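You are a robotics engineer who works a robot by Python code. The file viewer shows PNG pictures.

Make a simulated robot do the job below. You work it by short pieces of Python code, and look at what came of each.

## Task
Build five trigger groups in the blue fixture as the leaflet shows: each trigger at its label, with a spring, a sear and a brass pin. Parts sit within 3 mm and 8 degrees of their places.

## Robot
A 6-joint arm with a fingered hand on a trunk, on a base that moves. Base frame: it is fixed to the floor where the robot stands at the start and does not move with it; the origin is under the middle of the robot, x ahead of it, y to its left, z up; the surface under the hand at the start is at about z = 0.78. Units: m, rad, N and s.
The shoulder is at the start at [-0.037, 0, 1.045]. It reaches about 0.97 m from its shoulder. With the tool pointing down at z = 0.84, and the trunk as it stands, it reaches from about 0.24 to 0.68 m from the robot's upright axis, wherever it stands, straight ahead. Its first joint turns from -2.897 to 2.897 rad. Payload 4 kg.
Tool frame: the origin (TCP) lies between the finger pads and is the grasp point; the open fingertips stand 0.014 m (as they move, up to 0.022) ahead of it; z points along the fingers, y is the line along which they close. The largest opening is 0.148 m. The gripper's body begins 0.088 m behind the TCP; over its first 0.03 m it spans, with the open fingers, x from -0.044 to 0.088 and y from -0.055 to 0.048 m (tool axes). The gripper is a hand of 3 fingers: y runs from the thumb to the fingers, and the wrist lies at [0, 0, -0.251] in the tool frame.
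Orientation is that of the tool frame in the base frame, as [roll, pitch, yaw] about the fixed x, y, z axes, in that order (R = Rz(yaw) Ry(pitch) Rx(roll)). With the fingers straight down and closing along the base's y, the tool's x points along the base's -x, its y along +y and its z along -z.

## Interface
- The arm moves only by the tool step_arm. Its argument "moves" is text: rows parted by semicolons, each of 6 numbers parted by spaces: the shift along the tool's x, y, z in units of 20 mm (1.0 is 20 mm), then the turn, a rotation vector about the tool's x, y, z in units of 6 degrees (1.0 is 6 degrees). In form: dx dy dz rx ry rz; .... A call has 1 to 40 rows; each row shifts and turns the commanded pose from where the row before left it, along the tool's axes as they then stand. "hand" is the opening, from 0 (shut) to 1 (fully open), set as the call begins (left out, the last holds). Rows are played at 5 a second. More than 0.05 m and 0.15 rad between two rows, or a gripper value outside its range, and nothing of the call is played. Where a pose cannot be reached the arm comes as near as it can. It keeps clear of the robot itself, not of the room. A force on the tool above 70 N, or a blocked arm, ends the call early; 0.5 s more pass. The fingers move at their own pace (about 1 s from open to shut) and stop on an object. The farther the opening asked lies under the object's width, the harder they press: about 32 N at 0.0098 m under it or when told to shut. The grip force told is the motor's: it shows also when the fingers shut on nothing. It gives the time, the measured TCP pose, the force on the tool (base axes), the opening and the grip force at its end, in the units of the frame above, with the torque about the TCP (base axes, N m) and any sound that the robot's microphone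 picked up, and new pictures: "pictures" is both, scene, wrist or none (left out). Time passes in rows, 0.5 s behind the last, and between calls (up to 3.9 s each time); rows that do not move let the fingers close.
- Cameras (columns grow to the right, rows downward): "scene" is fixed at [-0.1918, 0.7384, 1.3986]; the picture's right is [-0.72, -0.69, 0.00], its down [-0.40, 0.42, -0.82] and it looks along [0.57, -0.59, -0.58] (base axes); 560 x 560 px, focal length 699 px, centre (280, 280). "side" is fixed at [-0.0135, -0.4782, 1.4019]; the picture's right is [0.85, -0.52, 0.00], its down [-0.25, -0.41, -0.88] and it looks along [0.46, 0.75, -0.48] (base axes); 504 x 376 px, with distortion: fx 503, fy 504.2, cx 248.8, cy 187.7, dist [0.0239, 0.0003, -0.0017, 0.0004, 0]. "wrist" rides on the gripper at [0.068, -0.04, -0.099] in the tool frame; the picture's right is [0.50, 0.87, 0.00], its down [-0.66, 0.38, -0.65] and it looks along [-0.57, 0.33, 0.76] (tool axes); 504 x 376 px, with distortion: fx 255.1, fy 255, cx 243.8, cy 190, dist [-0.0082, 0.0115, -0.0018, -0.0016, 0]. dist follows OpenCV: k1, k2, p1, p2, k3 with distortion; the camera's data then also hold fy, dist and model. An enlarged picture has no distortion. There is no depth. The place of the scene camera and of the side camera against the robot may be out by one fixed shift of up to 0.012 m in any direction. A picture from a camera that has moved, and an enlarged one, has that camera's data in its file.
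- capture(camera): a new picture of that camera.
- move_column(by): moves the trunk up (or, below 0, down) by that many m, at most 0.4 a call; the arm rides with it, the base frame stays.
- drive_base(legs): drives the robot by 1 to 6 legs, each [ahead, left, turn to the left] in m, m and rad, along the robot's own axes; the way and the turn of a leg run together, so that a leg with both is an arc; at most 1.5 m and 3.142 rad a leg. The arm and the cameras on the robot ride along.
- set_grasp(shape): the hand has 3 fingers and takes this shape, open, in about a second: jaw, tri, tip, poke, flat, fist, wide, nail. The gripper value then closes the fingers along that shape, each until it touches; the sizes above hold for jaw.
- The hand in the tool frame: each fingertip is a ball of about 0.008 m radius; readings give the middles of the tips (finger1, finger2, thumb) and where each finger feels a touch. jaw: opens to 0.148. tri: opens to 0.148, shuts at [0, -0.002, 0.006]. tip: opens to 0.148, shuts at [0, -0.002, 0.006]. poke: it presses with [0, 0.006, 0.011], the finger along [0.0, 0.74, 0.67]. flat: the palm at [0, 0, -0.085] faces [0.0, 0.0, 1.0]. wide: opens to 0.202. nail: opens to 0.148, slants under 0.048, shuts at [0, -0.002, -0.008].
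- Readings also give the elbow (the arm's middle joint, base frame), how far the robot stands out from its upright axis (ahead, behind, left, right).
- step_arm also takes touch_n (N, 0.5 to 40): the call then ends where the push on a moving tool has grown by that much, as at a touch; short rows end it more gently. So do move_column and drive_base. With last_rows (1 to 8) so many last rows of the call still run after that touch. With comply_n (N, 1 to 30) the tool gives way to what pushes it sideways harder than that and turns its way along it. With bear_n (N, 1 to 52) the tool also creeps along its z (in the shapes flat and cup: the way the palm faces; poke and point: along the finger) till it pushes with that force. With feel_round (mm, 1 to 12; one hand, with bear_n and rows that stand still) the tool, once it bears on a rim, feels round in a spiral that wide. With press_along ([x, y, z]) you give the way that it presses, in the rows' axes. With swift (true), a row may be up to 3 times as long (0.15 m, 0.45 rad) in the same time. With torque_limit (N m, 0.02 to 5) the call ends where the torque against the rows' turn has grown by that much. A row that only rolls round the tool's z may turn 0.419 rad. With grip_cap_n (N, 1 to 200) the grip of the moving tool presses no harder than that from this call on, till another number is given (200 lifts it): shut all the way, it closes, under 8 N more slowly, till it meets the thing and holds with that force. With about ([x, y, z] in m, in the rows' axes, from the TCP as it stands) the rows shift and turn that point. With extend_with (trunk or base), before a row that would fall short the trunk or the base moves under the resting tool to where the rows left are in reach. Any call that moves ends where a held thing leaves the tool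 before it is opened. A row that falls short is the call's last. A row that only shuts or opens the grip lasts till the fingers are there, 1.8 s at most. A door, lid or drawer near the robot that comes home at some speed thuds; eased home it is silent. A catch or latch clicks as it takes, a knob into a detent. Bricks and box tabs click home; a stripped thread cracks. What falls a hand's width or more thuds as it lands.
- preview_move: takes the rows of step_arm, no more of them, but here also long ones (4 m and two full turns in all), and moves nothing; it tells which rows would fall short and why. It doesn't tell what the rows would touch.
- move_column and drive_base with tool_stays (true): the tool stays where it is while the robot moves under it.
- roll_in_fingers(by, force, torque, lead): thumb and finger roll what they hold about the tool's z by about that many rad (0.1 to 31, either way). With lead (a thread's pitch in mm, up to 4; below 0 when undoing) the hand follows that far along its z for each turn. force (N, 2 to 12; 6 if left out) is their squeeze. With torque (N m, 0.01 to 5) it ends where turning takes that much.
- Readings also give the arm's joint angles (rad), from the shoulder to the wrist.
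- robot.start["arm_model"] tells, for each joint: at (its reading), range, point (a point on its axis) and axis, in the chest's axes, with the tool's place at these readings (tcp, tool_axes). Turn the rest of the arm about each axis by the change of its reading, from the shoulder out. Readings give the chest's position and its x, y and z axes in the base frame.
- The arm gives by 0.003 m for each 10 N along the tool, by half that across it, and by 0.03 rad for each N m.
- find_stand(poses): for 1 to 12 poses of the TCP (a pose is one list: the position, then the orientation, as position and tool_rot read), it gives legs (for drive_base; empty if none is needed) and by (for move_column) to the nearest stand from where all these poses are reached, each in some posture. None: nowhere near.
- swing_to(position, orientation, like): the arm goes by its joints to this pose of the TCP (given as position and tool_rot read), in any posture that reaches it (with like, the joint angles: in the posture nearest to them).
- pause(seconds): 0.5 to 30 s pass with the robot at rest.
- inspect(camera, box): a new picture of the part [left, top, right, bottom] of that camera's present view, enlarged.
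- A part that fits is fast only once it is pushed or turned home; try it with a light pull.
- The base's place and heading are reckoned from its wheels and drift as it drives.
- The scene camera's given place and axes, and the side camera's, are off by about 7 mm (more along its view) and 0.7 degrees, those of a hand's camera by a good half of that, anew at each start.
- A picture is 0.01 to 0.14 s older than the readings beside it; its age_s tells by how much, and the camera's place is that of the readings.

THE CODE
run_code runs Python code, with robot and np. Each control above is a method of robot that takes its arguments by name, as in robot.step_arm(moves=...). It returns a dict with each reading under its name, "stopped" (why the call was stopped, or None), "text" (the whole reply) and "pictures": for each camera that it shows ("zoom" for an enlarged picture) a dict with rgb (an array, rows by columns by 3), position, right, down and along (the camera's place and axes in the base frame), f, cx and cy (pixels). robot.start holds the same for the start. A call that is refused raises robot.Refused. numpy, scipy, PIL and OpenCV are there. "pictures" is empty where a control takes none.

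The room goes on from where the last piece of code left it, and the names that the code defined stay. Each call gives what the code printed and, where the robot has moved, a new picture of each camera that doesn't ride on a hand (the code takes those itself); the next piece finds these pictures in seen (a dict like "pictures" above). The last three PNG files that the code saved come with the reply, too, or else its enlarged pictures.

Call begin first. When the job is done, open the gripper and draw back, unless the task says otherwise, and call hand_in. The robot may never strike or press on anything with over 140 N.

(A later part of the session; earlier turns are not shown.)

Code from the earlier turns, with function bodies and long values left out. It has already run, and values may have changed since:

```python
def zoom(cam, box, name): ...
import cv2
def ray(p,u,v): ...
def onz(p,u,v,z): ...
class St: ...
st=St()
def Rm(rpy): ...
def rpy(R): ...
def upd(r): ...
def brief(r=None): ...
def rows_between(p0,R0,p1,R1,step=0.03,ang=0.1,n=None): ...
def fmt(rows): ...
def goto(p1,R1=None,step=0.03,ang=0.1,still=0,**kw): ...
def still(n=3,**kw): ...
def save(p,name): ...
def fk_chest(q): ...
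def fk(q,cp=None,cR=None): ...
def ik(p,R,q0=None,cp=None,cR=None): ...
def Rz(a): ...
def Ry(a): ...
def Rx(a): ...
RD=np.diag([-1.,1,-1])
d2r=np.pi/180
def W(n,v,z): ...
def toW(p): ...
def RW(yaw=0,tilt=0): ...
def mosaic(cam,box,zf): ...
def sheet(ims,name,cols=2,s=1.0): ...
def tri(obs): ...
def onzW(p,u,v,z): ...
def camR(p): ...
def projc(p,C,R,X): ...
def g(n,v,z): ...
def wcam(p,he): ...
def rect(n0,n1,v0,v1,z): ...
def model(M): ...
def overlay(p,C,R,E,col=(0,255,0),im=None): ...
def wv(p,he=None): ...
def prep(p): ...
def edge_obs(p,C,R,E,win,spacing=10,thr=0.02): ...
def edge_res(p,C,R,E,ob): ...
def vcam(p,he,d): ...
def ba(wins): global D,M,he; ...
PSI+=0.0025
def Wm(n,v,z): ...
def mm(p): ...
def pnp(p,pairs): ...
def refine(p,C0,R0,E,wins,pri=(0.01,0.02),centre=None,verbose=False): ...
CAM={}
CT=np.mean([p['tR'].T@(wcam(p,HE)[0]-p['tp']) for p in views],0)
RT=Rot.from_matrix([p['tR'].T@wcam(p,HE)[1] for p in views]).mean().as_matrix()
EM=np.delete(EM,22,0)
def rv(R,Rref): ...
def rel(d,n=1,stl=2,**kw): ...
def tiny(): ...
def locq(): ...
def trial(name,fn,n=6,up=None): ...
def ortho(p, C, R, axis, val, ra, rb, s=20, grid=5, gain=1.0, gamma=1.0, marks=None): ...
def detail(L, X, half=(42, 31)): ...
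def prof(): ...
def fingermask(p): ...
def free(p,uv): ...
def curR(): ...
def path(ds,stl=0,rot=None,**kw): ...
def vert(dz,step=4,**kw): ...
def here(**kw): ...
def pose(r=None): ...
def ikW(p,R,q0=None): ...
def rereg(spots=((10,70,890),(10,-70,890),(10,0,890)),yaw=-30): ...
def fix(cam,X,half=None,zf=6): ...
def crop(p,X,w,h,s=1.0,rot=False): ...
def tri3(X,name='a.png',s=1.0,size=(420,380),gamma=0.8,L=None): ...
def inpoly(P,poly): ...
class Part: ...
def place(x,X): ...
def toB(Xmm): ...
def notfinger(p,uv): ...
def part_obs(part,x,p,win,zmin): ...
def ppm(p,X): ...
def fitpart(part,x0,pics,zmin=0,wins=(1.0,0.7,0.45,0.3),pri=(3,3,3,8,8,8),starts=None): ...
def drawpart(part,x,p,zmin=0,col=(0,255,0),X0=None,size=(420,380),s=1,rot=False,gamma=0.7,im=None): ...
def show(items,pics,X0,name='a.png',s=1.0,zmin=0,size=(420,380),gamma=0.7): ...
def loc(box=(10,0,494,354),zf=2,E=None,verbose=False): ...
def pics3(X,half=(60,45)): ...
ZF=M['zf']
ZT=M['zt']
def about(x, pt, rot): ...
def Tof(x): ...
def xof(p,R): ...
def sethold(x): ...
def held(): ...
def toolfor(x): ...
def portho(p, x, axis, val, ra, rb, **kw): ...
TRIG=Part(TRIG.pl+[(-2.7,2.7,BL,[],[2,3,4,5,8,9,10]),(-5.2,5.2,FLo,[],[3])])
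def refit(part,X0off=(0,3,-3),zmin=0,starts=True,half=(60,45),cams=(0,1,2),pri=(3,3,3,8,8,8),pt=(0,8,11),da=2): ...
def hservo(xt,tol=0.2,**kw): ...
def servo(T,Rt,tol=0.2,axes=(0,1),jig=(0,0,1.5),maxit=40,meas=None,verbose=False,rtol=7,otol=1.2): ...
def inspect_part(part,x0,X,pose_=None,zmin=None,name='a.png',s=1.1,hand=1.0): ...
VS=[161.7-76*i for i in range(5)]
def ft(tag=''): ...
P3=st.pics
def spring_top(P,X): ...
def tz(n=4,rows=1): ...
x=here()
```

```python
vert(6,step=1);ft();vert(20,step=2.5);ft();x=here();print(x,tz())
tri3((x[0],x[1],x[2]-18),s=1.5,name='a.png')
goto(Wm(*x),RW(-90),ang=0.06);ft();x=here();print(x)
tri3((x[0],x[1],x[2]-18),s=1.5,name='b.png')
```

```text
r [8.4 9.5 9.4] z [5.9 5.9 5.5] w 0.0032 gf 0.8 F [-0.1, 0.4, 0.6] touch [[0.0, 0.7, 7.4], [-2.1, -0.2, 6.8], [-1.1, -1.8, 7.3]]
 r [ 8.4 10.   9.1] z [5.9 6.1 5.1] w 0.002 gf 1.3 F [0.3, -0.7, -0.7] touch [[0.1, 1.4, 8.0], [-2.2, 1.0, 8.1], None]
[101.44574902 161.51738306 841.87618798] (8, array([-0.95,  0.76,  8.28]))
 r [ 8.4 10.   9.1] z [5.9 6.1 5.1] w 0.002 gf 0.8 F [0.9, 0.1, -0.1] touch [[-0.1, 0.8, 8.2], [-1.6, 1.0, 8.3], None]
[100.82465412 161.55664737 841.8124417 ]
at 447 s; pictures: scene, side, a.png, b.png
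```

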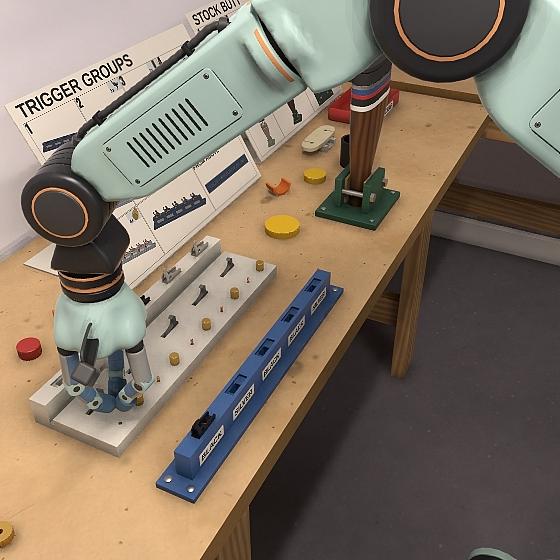

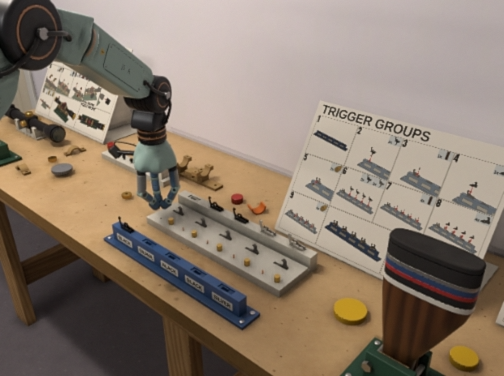

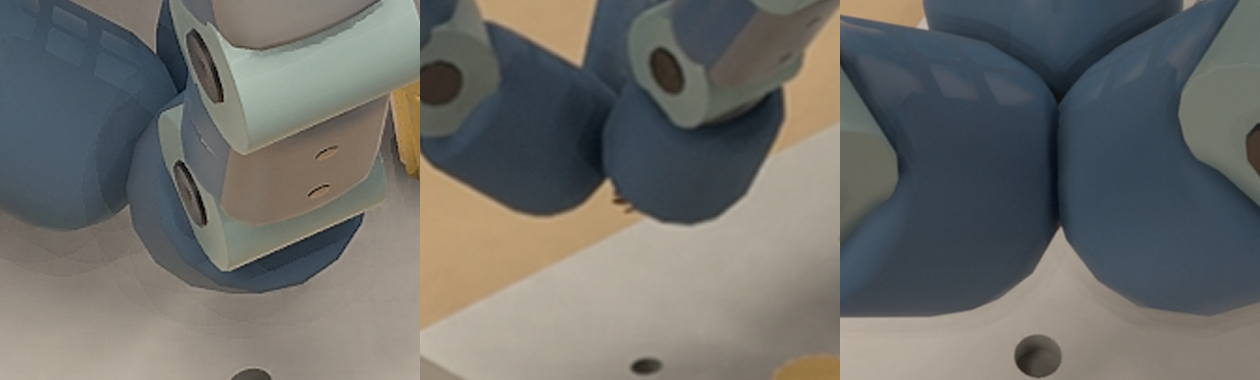

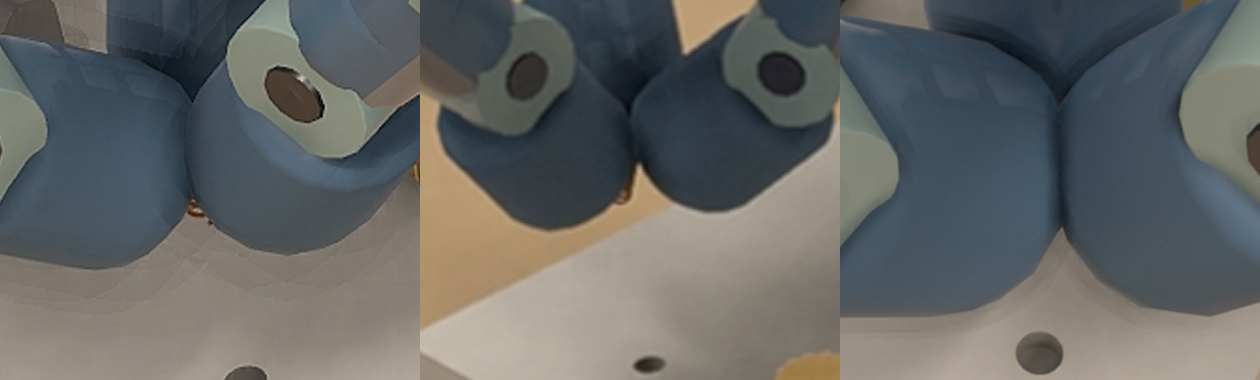

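```python
def bigcrop(p,X,mmw=14,px=420,gamma=0.7,grid=True):
    s=px/mmw/ppm(p,np.array(X));im=((crop(p,X,px,px,s)/255.)**gamma*255).astype(np.uint8)
    if grid:
        for a in range(0,px+1,30):
            for b_ in range(0,px+1,30): cv2.drawMarker(im,(a,b_),(0,255,255) if (a,b_)!=(px//2,px//2) else (255,0,0),cv2.MARKER_CROSS,3 if (a,b_)!=(px//2,px//2) else 9,1)
    return im
def unb(p,X,u,v,mmw=14,px=420):
    s=px/mmw/ppm(p,np.array(X));uv=projc(p,p['C'],p['R'],Wm(*X))[0]+(np.array([u,v])-px/2)/s
    return (dict(p,position=p['C'],right=p['R'][:,0],down=p['R'][:,1],along=p['R'][:,2]),*uv)
Xs=(x[0],x[1],x[2]-19);Ps=[fix('scene',Xs),fix('side',Xs)]
sheet([bigcrop(p,Xs) for p in Ps],'a.png',2);print(tz(2))
```

```text
(4, array([-0.98,  1.03,  7.93]))
at 447 s; pictures: scene, side, a.png
```

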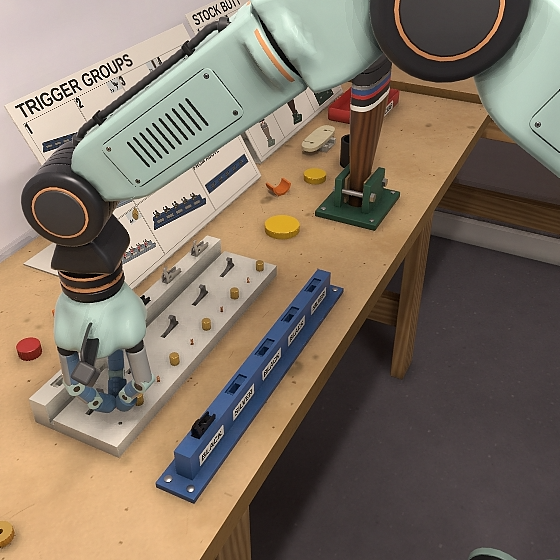

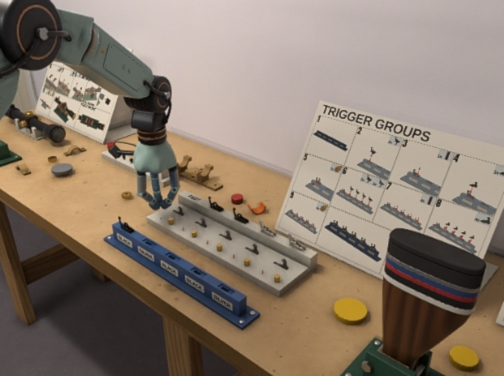

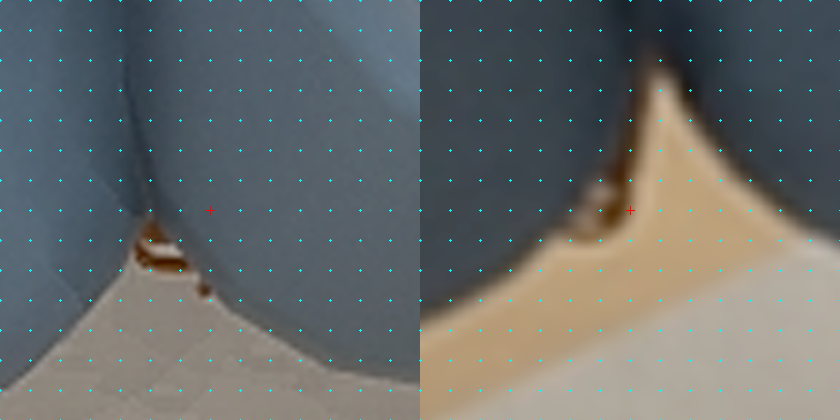

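```python
X,e=tri([unb(Ps[0],Xs,183,250),unb(Ps[1],Xs,168,212)]);print(mm(X),np.array(e)*1e3,'tool',st.L['vR'].T@(X-st.L['vp'])*1e3)
print(x,rv(st.L['vR'],RW(-90)))
print('fingertips',st.r['fingertips'])
tiny()
```

```text
[100.53830458 163.199736   822.42335368] [0.21802229 0.21802229] tool [ 1.64052237 -0.25351976 19.38976237]
[100.82465412 161.55664737 841.8124417 ] [0.2001298  1.28094198 4.8684078 ]
fingertips [[0.0072, 0.0043, 0.0059], [-0.0084, 0.0054, 0.0061], [-0.0006, -0.0091, 0.0051]]
at 447 s; pictures: t.png
```

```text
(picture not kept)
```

```python
goto(Wm(60,160,860),RW(-90,-30),ang=0.04,step=0.008);ft();x=here();print(x,st.L['info']['n'])
Xs=mm(st.L['vp']+st.L['vR']@np.array([0,0,0.017]));Ps=[fix('scene',Xs),fix('side',Xs)]
sheet([bigcrop(p,Xs) for p in Ps],'a.png',2)
```

```text
r [ 8.4 10.   9.1] z [5.9 6.1 5.1] w 0.002 gf 1.6 F [0.0, -0.2, -0.9] touch [[-0.1, 1.1, 8.1], [-1.7, 1.1, 7.6], None]
[ 61.02042392 159.71652987 859.697109  ] 133
at 451 s; pictures: scene, side, a.png
```

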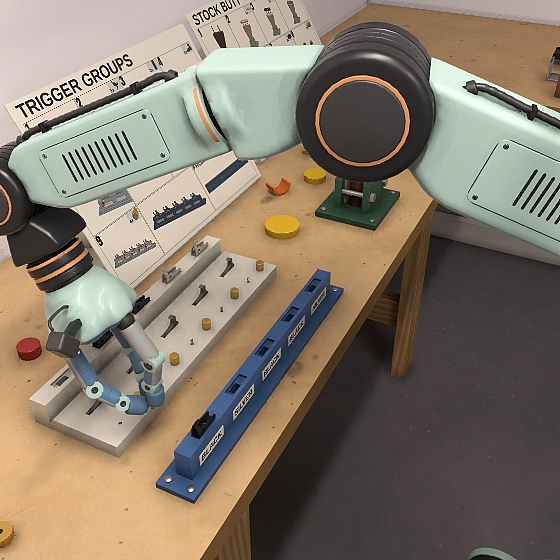

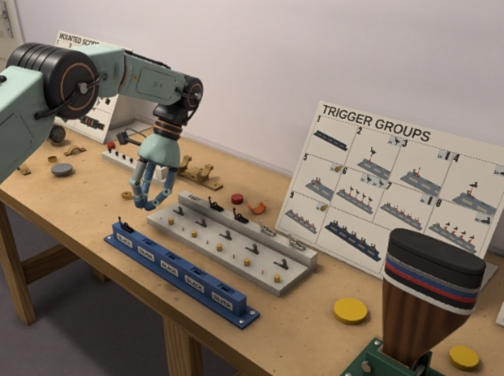

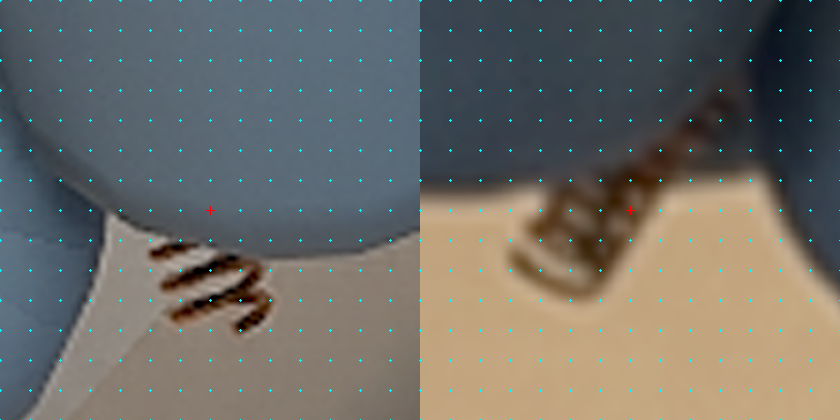

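```python
def axis_from(Ps,Xs,ends,ups,**kw):
    X,e=tri([unb(p,Xs,*a,**kw) for p,a in zip(Ps,ends)]);ns=[]
    for p,a,b_ in zip(Ps,ends,ups):
        ns.append(np.cross(ray(*unb(p,Xs,*a,**kw))[1],ray(*unb(p,Xs,*b_,**kw))[1]))
    d=np.cross(*ns);d/=np.linalg.norm(d);Rv=st.L['vR'];d=Rv.T@d;d*=np.sign(d[2])
    b_=Rv.T@(X-st.L['vp'])*1e3;print('end',b_.round(2),'dir',d.round(3),'deg',np.degrees(np.arctan2(d[:2],d[2])).round(1),'gap',round(e[0]*1e3,2),'at z=8.5',(b_+d*(8.5-b_[2])/d[2]).round(2));return b_,d
sb,sd=axis_from(Ps,Xs,[(224,316),(133,276)],[(203,245),(250,115)])
tiny()
```

```text
end [ 2.   -0.34 19.92] dir [ 0.365 -0.034  0.93 ] deg [21.4 -2.1] gap 0.16 at z=8.5 [-2.49  0.07  8.5 ]
at 451 s; pictures: t.png
```

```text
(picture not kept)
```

```python
def wallpts():
    out=[]
    for n0,n1,poly,_,_ in TRIG.pl[:2]:
        for i in range(len(poly)):
            a,b_=np.array(poly[i]),np.array(poly[(i+1)%len(poly)])
            for t in np.linspace(0,1,int(np.linalg.norm(b_-a)/0.4)+2):
                q=a+(b_-a)*t
                if q[1]>3: out+=[(n0,*q),(n1,*q),((n0+n1)/2,*q)]
    return np.array(out)
WP=wallpts();WELL=np.array([0,-3.3,4.0])
def spheres(tips):
    out=[]
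    for t in tips:
        u=np.array([t[0],t[1],0])/np.hypot(t[0],t[1]);c=np.array([t[0],t[1],7.0])+2.7*u
        out+=[c+k*(0.5*u-np.array([0,0,0.87])) for k in (0,5,10)]
    return np.array(out)
def lowest(Rw,pt,tips,xy=WELL[:2],pts=None,R=9.6):
    pts=WP if pts is None else pts
    S=(spheres(tips)-pt)@Rw.T+np.r_[xy,0];d2=((S[:,None,:2]-pts[None,:,:2])**2).sum(2)
    h=np.where(d2<R*R,pts[None,:,2]+np.sqrt(np.maximum(R*R-d2,0))-S[:,None,2],-99)
    return h.max(1).reshape(3,3).max(1)
def RWl(yaw,tv=0,tn=0): return Rx(tn*d2r)@Ry(-tv*d2r)@Rz(yaw*d2r)@RD
tips=np.array([[7.2,4.3,5.9],[-8.4,5.4,6.1],[-0.3,-9.1,5.1]]);sb=np.array([1.95,-0.3,19.8]);sd=np.array([0.32,-0.05,0.946])
res=[]
for yaw in range(-40,41,10):
    for tv in range(0,25,4):
        for tn in range(-6,19,3):
            Rw=RWl(yaw,tv,tn);h=lowest(Rw,sb,tips);d=Rw@sd
            res.append((h.max()+0.12*np.degrees(np.arccos(-d[2])),yaw,tv,tn,*h,*np.degrees(np.arcsin(d[:2]))))
res=np.array(sorted(res));print(res[:14].round(1))
```

```text
[[ 4.9 20.  20.  12.   3.8  4.4  4.3  3.3  3. ]
 [ 5.1 20.  16.  12.   3.8  4.7  4.5 -0.7  3. ]
 [ 5.4 20.  20.   9.   3.9  4.9  3.6  3.3 -0. ]
 [ 5.4 20.  16.   9.   3.9  5.3  3.9 -0.7 -0. ]
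 [ 5.4 30.  12.  15.   3.6  4.9  4.8 -2.9  3.2]
 [ 5.5 10.  20.  12.   4.7  3.5  4.7  2.   6. ]
 [ 5.6 10.  16.  12.   4.7  3.8  4.8 -1.9  6. ]
 [ 5.7 20.  24.  12.   3.8  4.7  4.   7.2  2.9]
 [ 5.7 20.  20.  15.   3.7  3.8  4.9  3.3  6. ]
 [ 5.7 20.  24.  15.   3.7  3.5  4.6  7.2  5.9]
 [ 5.7 20.  12.  12.   3.6  5.1  4.7 -4.6  3. ]
 [ 5.8 10.  16.   9.   5.3  4.5  4.2 -1.9  3. ]
 [ 5.8 10.  20.   9.   5.3  4.2  4.1  2.   3. ]
 [ 5.9 20.  16.  15.   3.7  4.1  5.1 -0.7  6. ]]
at 451 s; pictures: none, as the robot has not moved
```

```python
def tipW(pt=None): return mm(st.L['vp']+st.L['vR']@((sb if pt is None else pt)*1e-3))
def pservo(Tp,Rt,pt,tol=0.3,**kw):
    def meas(): here();return tipW(pt)
    return servo(Tp,Rt,tol=tol,meas=meas,**kw)
def pgoto(Tp,Rt,pt,**kw): return goto(Wm(*Tp)-Rt@(pt*1e-3),Rt,**kw)
Rt=Rz(PSI)@RWl(20,17,11);well=np.array([-0.4,140.3,ZF+0.1])
print(ikW(Wm(0,140,850),Rt))
goto(Wm(60,155,875),RW(-60,0),ang=0.05,step=0.008);ft()
pgoto(well+[0,0,38],Rt,sb,ang=0.05,step=0.008);ft()
x=pservo(well+[0,0,22],Rt,sb,tol=0.6);ft()
vert(well[2]+10-x[2],step=2);ft();here();print(tipW()-well,st.L['info'])
tri3(tipW(),s=1.3)
```

```text
(array([-0.24544379,  0.28517922,  0.        ,  2.13672568,  0.28733893,  0.21588018, -1.91182295]), np.float64(1.1509847107624547e-09))
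 r [ 8.4 10.   9.1] z [5.9 6.1 5.1] w 0.002 gf 0.8 F [0.1, 0.1, 0.3] touch [[-0.1, 1.7, 8.3], [-2.1, 1.3, 7.6], None]
STOPPED stopped in row 16: the held thing left the tool; the commanded pose is now the measured one
 r [7.  7.5 7. ] z [7.9 6.5 6.1] w 0.0 gf 0.6 F [0.1, -0.4, 0.5] touch None
Traceback (most recent call last):
  File "code62", line 11, in <module>
    x=pservo(well+[0,0,22],Rt,sb,tol=0.6);ft()
  File "code62", line 5, in pservo
    return servo(Tp,Rt,tol=tol,meas=meas,**kw)
  File "code45", line 12, in servo
    n=int(max(np.ceil(np.linalg.norm(d)/20),1));path([d/n]*n,rot=rot)
                                                ~~~~^^^^^^^^^^^^^^^^^
  File "code29", line 10, in path
    return upd(robot.step_arm(moves=fmt(rows+[Z6]*stl),**kw))
               ~~~~~~~~~~~~~~^^^^^^^^^^^^^^^^^^^^^^^^^^^^^^^
Refused: row 2 steps farther than a row can; nothing moved
at 458 s; pictures: scene, side, 1687_zoom.png, 1688_zoom.png, 1689_zoom.png
```

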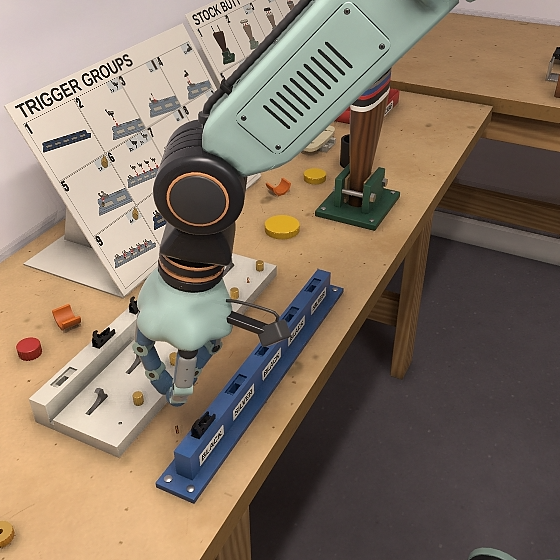

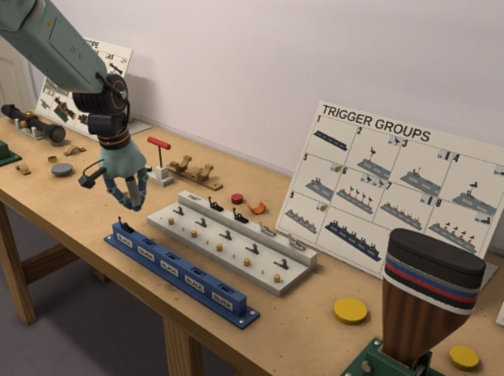

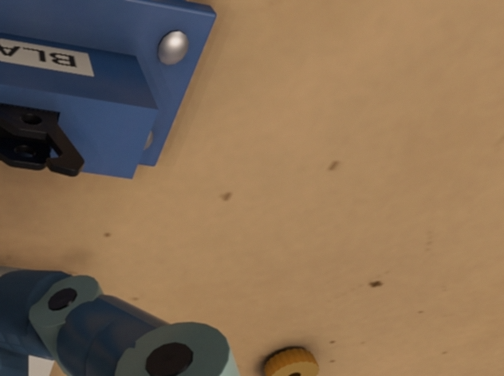

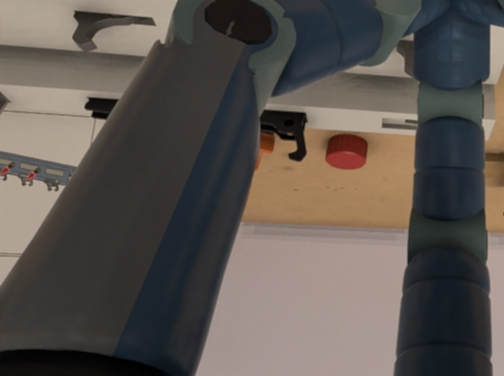

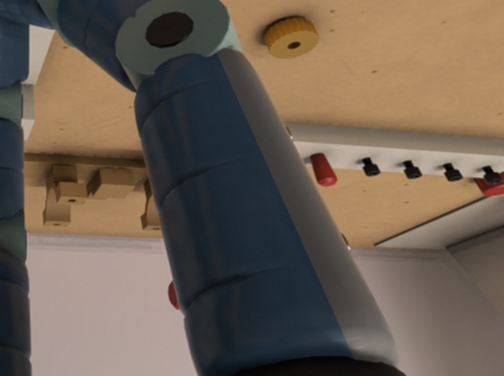

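```python
def sv(cam): 
    C,R=CAM[cam];f0,cx0,cy0={'scene':(699,279.5,279.5),'side':(503,248.3,187.2)}[cam];return dict(position=C,right=R[:,0],down=R[:,1],along=R[:,2],f=f0,cx=cx0,cy=cy0)
ZB=ZT-20
X=mm(onz(sv('scene'),177,430,(ZB+1.6)*1e-3));print(X,st.r['text'])
still(4,hand=0.6);goto(Wm(X[0]-10,X[1],880),RW(-30),ang=0.1);x=here()
P3=pics3(X)
sheet([ortho(P3[0],P3[0]['C'],P3[0]['R'],'z',ZB+1.6,(X[1]-18,X[1]+18),(X[0]-15,X[0]+15),s=14),ortho(P3[2],P3[2]['C'],P3[2]['R'],'z',ZB+1.6,(X[1]-18,X[1]+18),(X[0]-15,X[0]+15),s=14)],'a.png',2)
```

```text
[ 47.53868698 128.7225959  778.15677054] clock: 457.7
position: [0.2595, 0.4316, 0.8799]
tool_rot: [3.037, 0.156, 3.045]
force: [0.1, -0.4, 0.5]
torque: [-0.01, 0.02, -0.04]
width: 0.0
gripper_force: 0.6
shape: tip
fingertips: [[0.0058, 0.004, 0.0079], [-0.0063, 0.0041, 0.0065], [-0.0001, -0.007, 0.0061]]
joint angles: [-0.309, 0.332, 0.0, 1.892, -0.145, 0.562, -0.757]
elbow: [0.0093, 0.2479, 1.3536]
joints allow a turn about the tool's z of: [3.665, -2.269]
trunk travel left (down, up): [-0.195, 0.122]
robot x, y, heading: [-0.1384, 0.1503, 0.309]
stands out: [0.509, 0.31, 0.336, 0.26]
chest position: [-0.2026, 0.1281, 1.0495]
chest axes: [[0.9366, 0.3003, -0.1807], [-0.3053, 0.9522, 0.0], [0.1721, 0.0552, 0.9835]]
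stopped in row 16: the held thing left the tool; the commanded pose is now the measured one
at 460 s; pictures: scene, side, a.png
```

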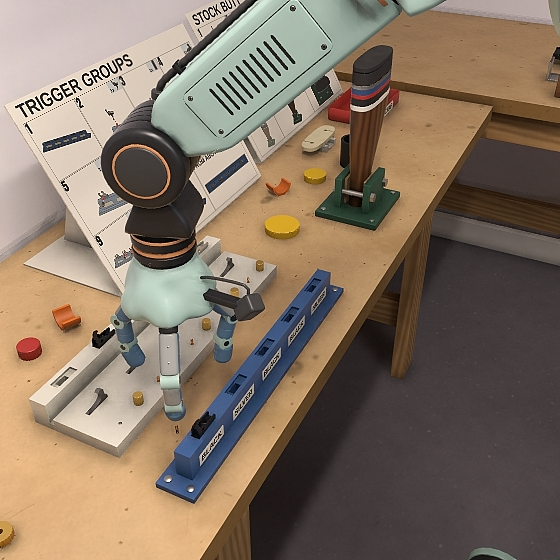

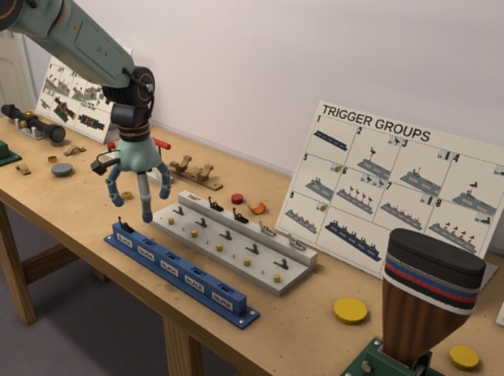

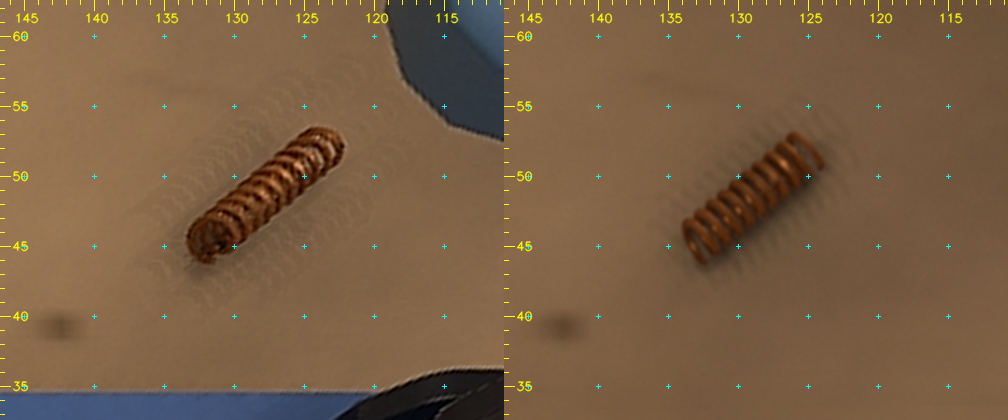

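```python
def tavg(n=5):
    T=[[],[],[]];F=[]
    for i in range(n):
        still(1);t=st.r.get('touch') or [None]*3;F.append(st.r['force'])
        for k in range(3):
            if t[k] is not None: T[k].append(np.array(t[k])*1e3)
    f=np.array(st.r['fingertips'])*1e3
    print('tips r',np.hypot(f[:,0],f[:,1]).round(1),'z',f[:,2].round(1),'w',st.r['width'],'gf',st.r['gripper_force'],'F',np.mean(F,0).round(1),'touch',[None if not t else np.mean(t,0).round(1).tolist() for t in T])
    return [None if not t else np.mean(t,0) for t in T]
goto(Wm(101,165,870),RW(-90),ang=0.14);upd(robot.set_grasp(shape='nail'));still(8,hand=0.09,grip_cap_n=200)
goto(Wm(101,165,820),RW(-90));x=servo((101,165,812),RW(-90),tol=0.6)
r=vert(-18,step=0.5,touch_n=3);print(r['stopped']);print(here());vert(-1.2);tavg();print(here())
tri3((101,165,800),s=0.9)
vert(-2.5);tavg();print(here());vert(8)
```

```text
servo 2 tries, err [ 0.05 -0.38 -0.46] [ 1.4  3.8 -2.9]
stopped in row 35: the force on the tool changed by as much as was asked; the commanded pose now lies on the row's line, as far along as the tool got
[ 99.72174479 165.40689698 797.61515552]
tips r [14.9 15.5 15.2] z [-7.7 -8.4 -7.8] w 0.0143 gf 0.0 F [0.3 0.1 1.8] touch [[13.0, 6.8, -0.4], None, [-0.3, -14.0, -0.4]]
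[ 99.77625769 165.41199735 797.48185707]
tips r [14.6 15.7 15. ] z [-7.7 -8.1 -8.7] w 0.014 gf 0.0 F [-1.7 -1.3 10.2] touch [[12.2, 6.4, -0.7], [-12.1, 6.9, -0.3], [-0.1, -13.2, -0.8]]
[ 99.7478922  165.61061206 797.32356031]
at 483 s; pictures: scene, side, a.png
```

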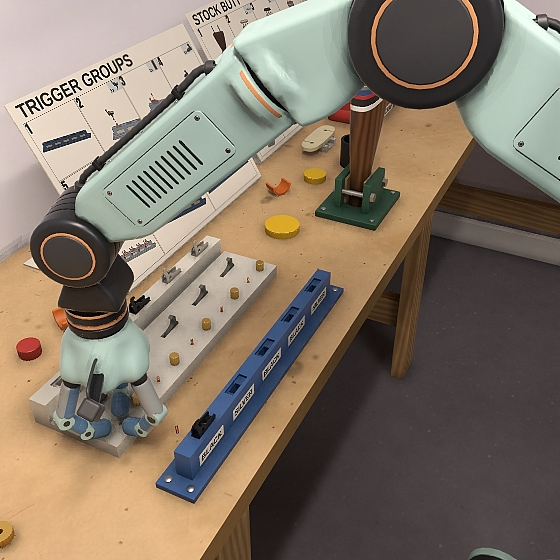

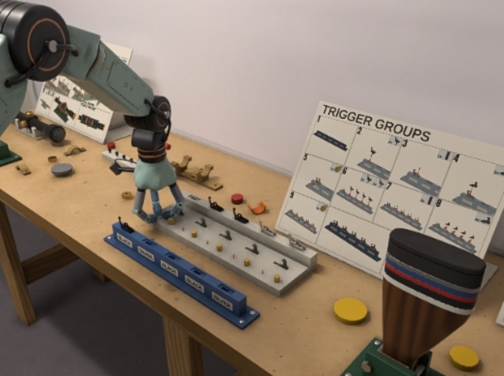

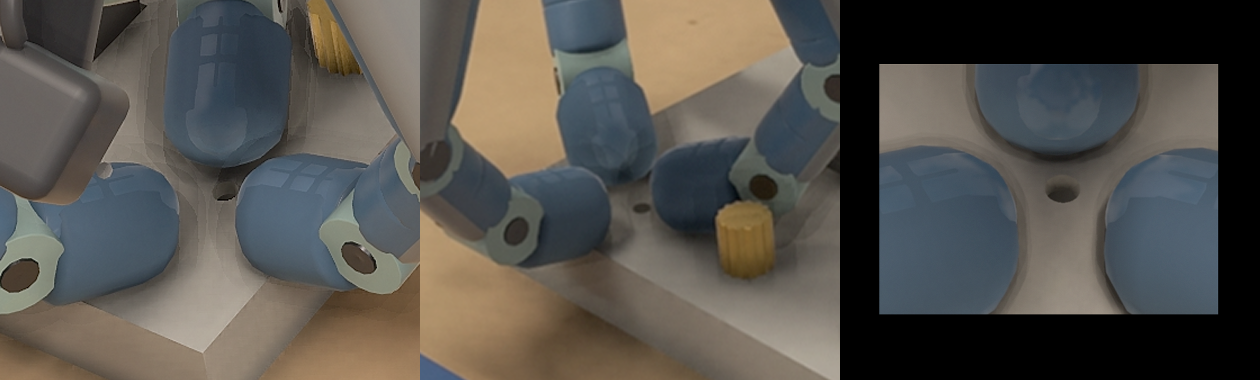

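```python
def probe(dz=-0.8,nmax=14):
    for i in range(nmax):
        r=vert(dz)
        if r.get('touch'): break
    x=here();print('probe z',(x-[0,0,ZF]).round(2));tavg(3);return x
vert(50,step=10);still(4,hand=0.02)
for tn in (0,10):
    Rt=Rz(PSI)@RWl(0,0,tn)
    pgoto(well+[0,0,45],Rt,np.array([0,0,7.0]),ang=0.12);pservo(well+[0,0,12],Rt,np.array([0,0,7.0]),tol=0.4)
    probe();print('point z=7 at',(tipW(np.array([0,0,7.0]))-well).round(2))
    if tn==0: tri3(well+[0,0,10],s=0.9)
    vert(25,step=5)
```

```text
servo 1 tries, err [0.3  0.08 0.59] [-1.6 -0.3 -0.8]
probe z [  0.16 140.7   11.12]
tips r [8.9 9.1 9.1] z [-7.6 -8.2 -8.1] w 0.0018 gf 0.1 F [-0.2 -0.2  0.2] touch [None, None, None]
point z=7 at [0.57 0.41 4.02]
servo 1 tries, err [-0.08  0.12  0.48] [-2.7 -0.8  0.3]
probe z [  0.65 139.42   9.47]
tips r [8.9 9.1 9.1] z [-7.6 -8.2 -8.1] w 0.0018 gf 0.1 F [ 0.1  0.1 -0.1] touch [None, None, None]
point z=7 at [1.04 0.34 2.47]
at 505 s; pictures: scene, side, a.png
```

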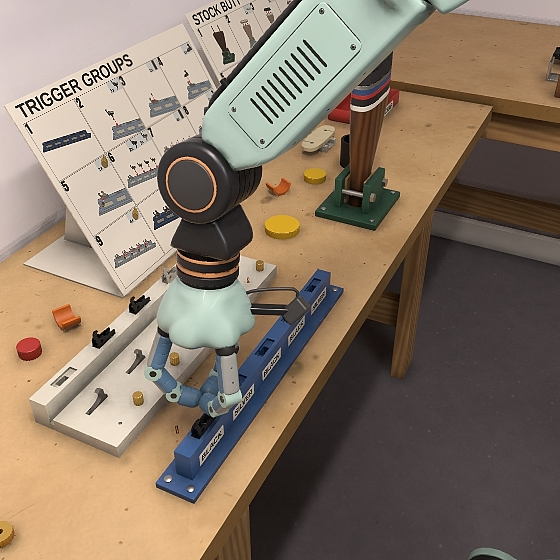

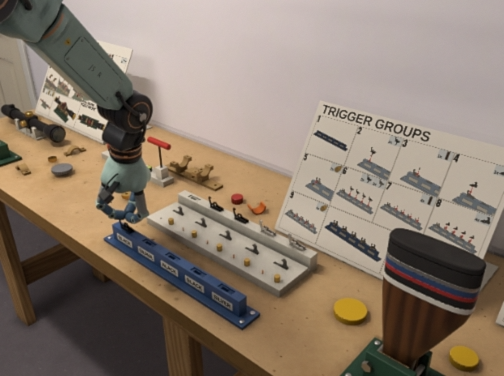

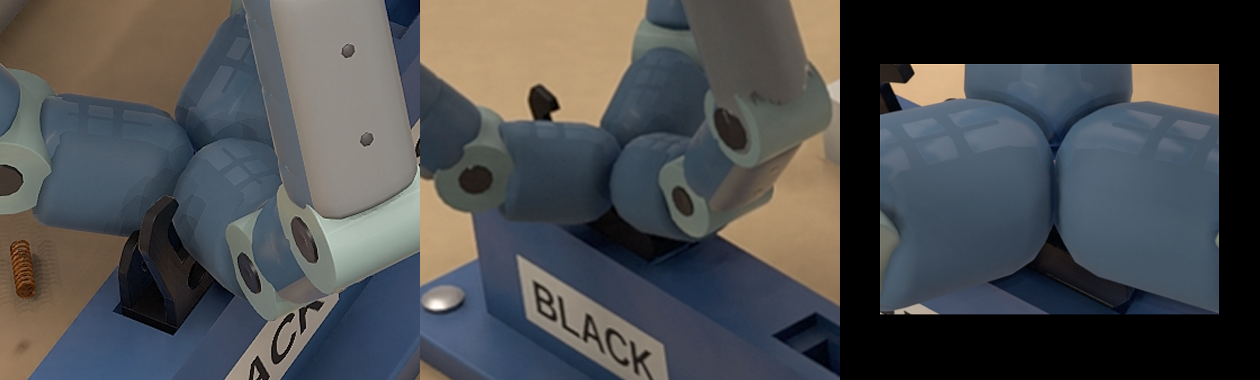

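```python
vert(20,step=10);goto(Wm(101,VS[1],865),RW(-90),ang=0.14,hand=0.07);goto(Wm(101,VS[1],820),RW(-90))
x=servo((101,VS[1],808),RW(-90),tol=0.25,rtol=5)
for z in (803.2,801.2,798.0):
    vert(z-x[2]);x=here();print('TCP',x.round(2))
    still(6,hand=0.0,grip_cap_n=1);tavg(5)
    still(5,hand=0.07);x=here()
tri3((101,VS[1],801),s=1.5)
```

```text
servo 7 tries, err [-0.21 -0.09 -0.31] [0.3 2.6 0.7]
TCP [101.27  84.95 803.29]
tips r [8.1 7.8 5.8] z [-8.  -6.6 -7.6] w 0.0 gf 0.7 F [-0.1  0.2  0.5] touch [[1.7, 1.1, -0.9], [-2.0, 1.1, -1.9], [-0.1, -0.8, -1.0]]
TCP [101.25  84.94 801.15]
tips r [7.8 8.5 8.6] z [-8.2 -8.4 -8.4] w 0.0018 gf 1.4 F [0.1 0.3 0.2] touch [[1.0, 0.9, -5.1], [-1.9, -0.8, -3.9], [-2.4, -2.0, -4.2]]
TCP [101.25  84.93 798.04]
tips r [9.  8.5 9.5] z [-8.5 -7.8 -8.1] w 0.0014 gf 0.6 F [-0.3  0.1  0. ] touch [[1.1, 1.7, -7.2], [-1.0, 0.9, -8.2], [0.3, -2.2, -7.9]]
at 530 s; pictures: scene, side, a.png
```

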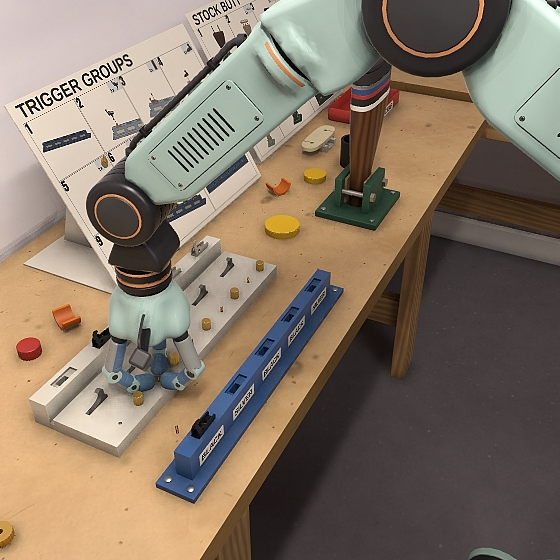

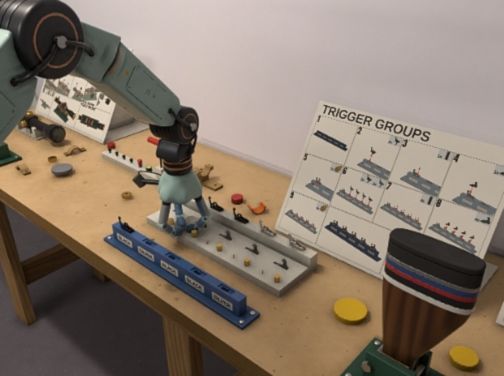

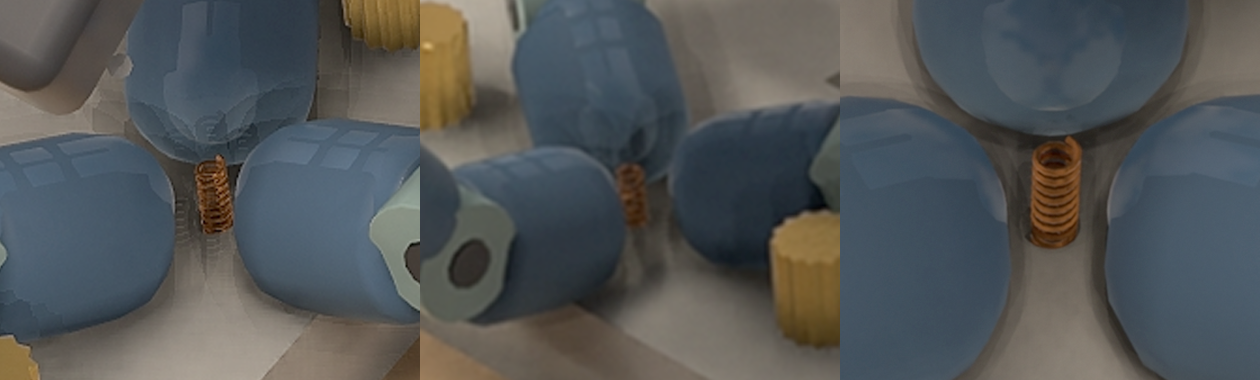

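```python
vert(30,step=5);x0=here()
def mv(tag,fn):
    global x0
    fn();x=here();print('%-14s'%tag,(x-x0).round(2));x0=x
for rep in range(2):
    mv('jiggle',lambda:path([(0,0,1.5),(0,0,-1.5)]))
    mv('-1.5',lambda:vert(-1.5));mv('-1.5',lambda:vert(-1.5));mv('-6 in 6',lambda:vert(-6,step=1))
    mv('still',lambda:still(3));mv('+3',lambda:vert(3));mv('pause',lambda:upd(robot.pause(seconds=1)));mv('+6',lambda:vert(6,step=2))
    mv('+20',lambda:vert(20));mv('-20',lambda:vert(-20))
    mv('lat+1',lambda:path([(0,1,0)]));mv('-1.5',lambda:vert(-1.5));mv('-1.5 touch',lambda:vert(-1.5,touch_n=5));mv('+3',lambda:vert(3));mv('lat-1',lambda:path([(0,-1,0)]))
tiny()
```

```text
jiggle         [ 0.02 -0.04  1.15]
-1.5           [ 0.27 -0.   -2.21]
-1.5           [-1.16 -0.53 -1.13]
-6 in 6        [ 0.34  0.12 -6.57]
still          [-0.01 -0.   -0.12]
+3             [0.06 0.01 3.08]
pause          [-0.05 -0.03 -0.08]
+6             [0.08 0.01 5.83]
+20            [-0.04 -0.01 19.92]
-20            [ -0.11   0.67 -19.6 ]
lat+1          [ 0.57  1.16 -0.28]
-1.5           [-0.17  0.33 -1.09]
-1.5 touch     [-0.03 -0.2  -1.6 ]
+3             [-0.12  0.12  2.53]
lat-1          [ 0.53 -0.87  0.15]
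jiggle         [-0.1  -1.4   0.81]
-1.5           [-0.32  0.55 -1.52]
-1.5           [ 0.14 -0.21 -1.25]
-6 in 6        [-0.72 -0.29 -6.37]
still          [ 0.02  0.01 -0.08]
+3             [-0.    0.03  3.01]
pause          [ 0.02 -0.   -0.07]
+6             [-0.14  0.84  6.12]
+20            [ 0.41 -0.44 20.28]
-20            [ -0.5   -1.04 -20.46]
lat+1          [0.28 1.94 0.39]
-1.5           [-0.23 -0.9  -1.5 ]
-1.5 touch     [-0.39  0.91 -1.08]
+3             [-0.14  0.19  2.14]
lat-1          [ 0.51 -1.13  0.06]
at 555 s; pictures: scene, side, t.png
```

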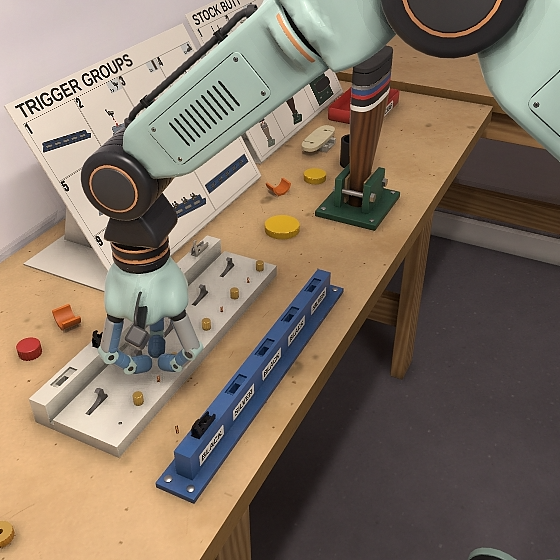

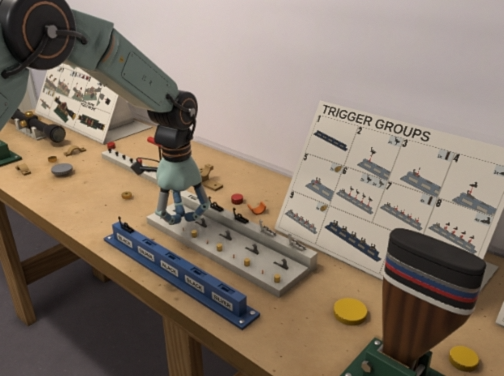

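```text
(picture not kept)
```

```python
def locf():
    p=mosaic('wrist',(10,0,494,188),2);tp,tR=pose();p['mask']=fingermask(p)
    t0=st.L['vp']+st.dexp;tR=st.L['vR']
    C,R,info=refine(p,t0+tR@CT,tR@RT,EM,[6,4,3,2],pri=(0.002,0.002),centre=t0)
    p['C'],p['R']=C,R;p['vR']=R@RT.T;p['vp']=C-p['vR']@CT;p['info']=info;st.L=p;return mm(p['vp'])
def series(tag,fn,n):
    out=[];a=here()
    for i in range(n):
        dz=2.0*(1 if (i//3)%2 else -1);fn(dz);st.dexp=np.array([0,0,dz*1e-3]);x=locf();out.append(np.r_[x-a,(mm(pose()[0])-x)[:2]])
    o=np.array(out);print(tag);print(o[:,[0,1,3,4]].T.round(2))
toolz=lambda dz,n=1,**kw: upd(robot.step_arm(moves=fmt([np.array([0,0,-dz/20/n,0,0,0])]*n),**kw))
series('tool z',lambda dz:toolz(dz),18)
series('vert',lambda dz:vert(dz),18)
series('comply',lambda dz:toolz(dz,comply_n=10),18)
tiny()
```

```text
tool z
[[-0.95 -1.02 -1.1  -0.1  -0.16 -0.12 -0.06  0.17  0.11  1.07  0.3   0.44  0.58  0.54  0.51  0.42  0.45  0.49]
 [-0.54 -0.53 -0.55 -0.09 -0.08 -0.07 -0.05 -0.59 -0.56 -0.11 -0.51 -0.33 -0.3  -0.34 -0.35 -0.4  -0.39 -0.4 ]
 [-0.55 -0.08 -0.88 -0.02  0.61  1.04  0.03  0.11 -0.18 -0.73  0.29 -0.4   0.47  0.75  0.06  0.69 -0.46  0.52]
 [-0.01  0.28  0.15 -0.04 -0.23  0.25 -1.15 -1.33 -0.42  0.16 -0.04 -0.99 -1.12 -0.64 -0.62 -0.83 -0.08 -0.81]]
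vert
[[-0.86 -0.98 -1.05 -1.05  0.01 -0.97 -0.91 -1.33 -0.21 -0.9  -0.83 -0.78  0.34 -0.29 -1.33 -0.6   0.38 -0.21]
 [-0.45 -0.46 -0.48 -0.5   0.   -0.41 -0.49 -0.05  0.4   0.76  0.52  0.41 -0.43  0.44 -0.    0.13  0.51  0.3 ]
 [ 0.13 -0.77 -0.1  -0.71 -0.35  0.78  0.34  0.22  0.68 -0.48 -0.45  1.07 -0.07  1.11 -0.07  1.2   0.31 -1.22]
 [-0.75 -0.63 -0.38  0.04 -0.58  0.31  0.5   0.02 -0.39 -2.39 -1.45 -1.71 -0.55 -0.33  0.05 -0.37 -0.15 -1.39]]
comply
[[-0.04 -0.15 -0.1  -0.19 -0.11 -0.1   0.02 -0.05 -0.08 -0.06  0.01  0.02  0.14  0.09  0.05  0.09  0.16  0.16]
 [ 0.06  0.04  0.03 -0.    0.02  0.02  0.03  0.01 -0.03 -0.03 -0.02 -0.02 -0.    0.   -0.03 -0.05 -0.04 -0.04]
 [ 1.47 -0.   -0.25  0.93 -0.19  0.06  0.43  0.19  0.87  2.41 -0.05  0.02  0.99  0.33  1.84  0.04 -0.74 -0.18]
 [ 0.35  0.32  0.39 -0.84 -0.13 -1.36 -0.79 -1.09 -1.67 -0.67 -0.28 -0.72 -1.28  0.19 -0.43 -1.76  0.01  0.16]]
at 585 s; pictures: scene, side, t.png
```

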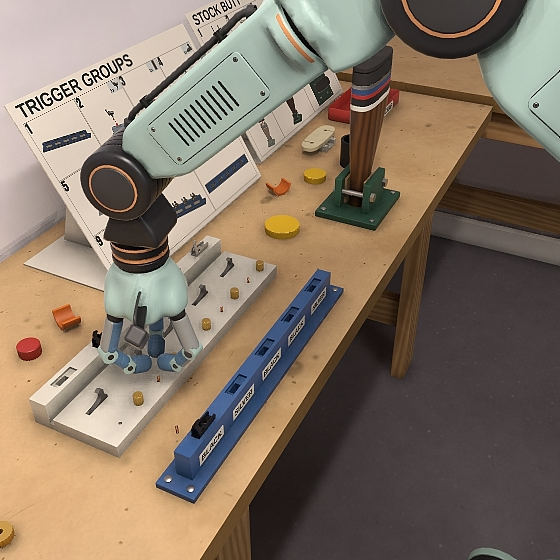

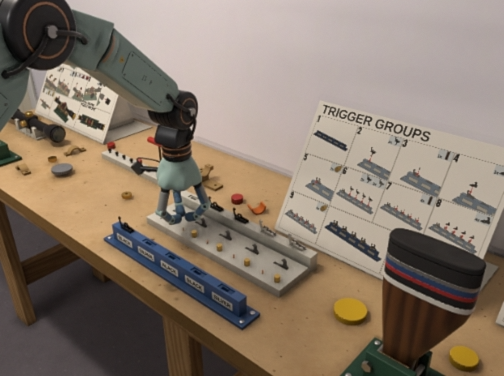

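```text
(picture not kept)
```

```python
a=here();cum=np.zeros(3)
for d in [(0.3,0,0),(0.3,0,0),(0.3,0,0),(0,0.3,0),(0,0.3,0),(0,0.3,0),(-0.9,0,0),(0,-0.9,0),(0,2,0),(0,-2,0),(2,0,0),(-2,0,0),(0.2,0,-2),(0.2,0,2),(0,0.2,-2),(0,0.2,2),(-0.4,-0.4,-2),(0,0,2)]:
    path([d],comply_n=20);cum+=d;st.dexp=Rz(PSI)@np.array(d)*1e-3;x=locf();print(d,(x-a-cum).round(2))
series('comply+touch',lambda dz:vert(dz,step=1,comply_n=20,touch_n=4),12)
tiny()
```

```text
(0.3, 0, 0) [-0.28 -0.   -0.14]
(0.3, 0, 0) [-0.63 -0.01 -0.24]
(0.3, 0, 0) [-0.94 -0.01 -0.24]
(0, 0.3, 0) [-0.03  0.08 -0.19]
(0, 0.3, 0) [-0.04 -0.14 -0.27]
(0, 0.3, 0) [-0.05 -0.44 -0.23]
(-0.9, 0, 0) [-0.11 -0.92 -0.21]
(0, -0.9, 0) [-0.06 -0.05 -0.19]
(0, 2, 0) [ 0.16 -0.04 -0.29]
(0, -2, 0) [ 0.14 -0.56 -0.22]
(2, 0, 0) [-0.51  0.09 -0.25]
(-2, 0, 0) [-0.24 -0.8  -0.22]
(0.2, 0, -2) [-0.41 -0.8  -0.44]
(0.2, 0, 2) [ 0.34 -0.42 -0.05]
(0, 0.2, -2) [ 0.32 -0.53 -0.4 ]
(0, 0.2, 2) [-0.22  0.13 -0.09]
(-0.4, -0.4, -2) [-0.74  0.09 -0.45]
(0, 0, 2) [-0.16 -0.94 -0.1 ]
comply+touch
[[-0.43 -0.5  -0.53 -0.56 -0.48 -0.53 -0.51 -0.56 -0.61 -0.54 -0.48 -0.46]
 [ 0.75  0.8   0.77  0.74  0.76  0.73  0.74  0.73  0.71  0.69  0.69  0.65]
 [-0.32  1.06  1.61 -0.1   0.37  0.14 -0.59 -0.28 -0.06 -1.    0.98  0.08]
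 [ 0.61  0.38  0.04 -1.5   0.31  0.42 -0.53  0.35  0.53 -0.24 -0.02 -0.13]]
at 603 s; pictures: scene, side, t.png
```

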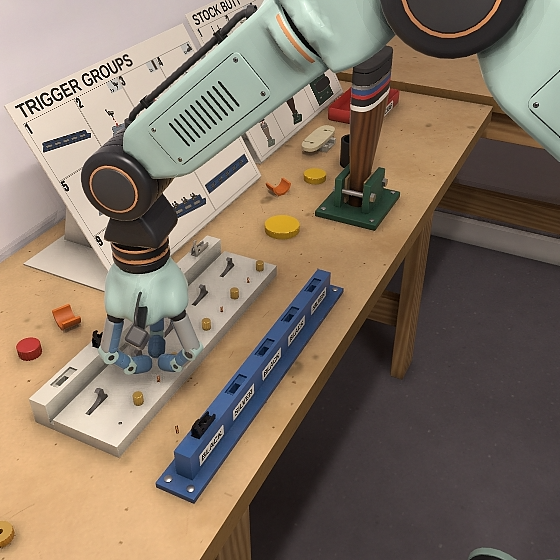

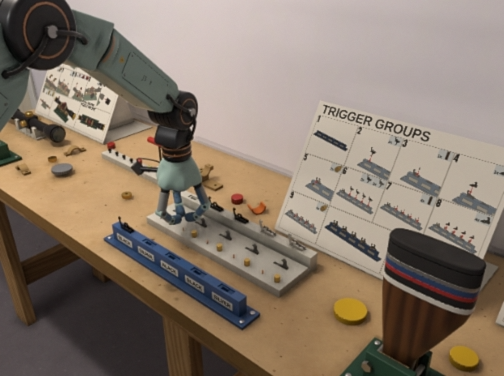

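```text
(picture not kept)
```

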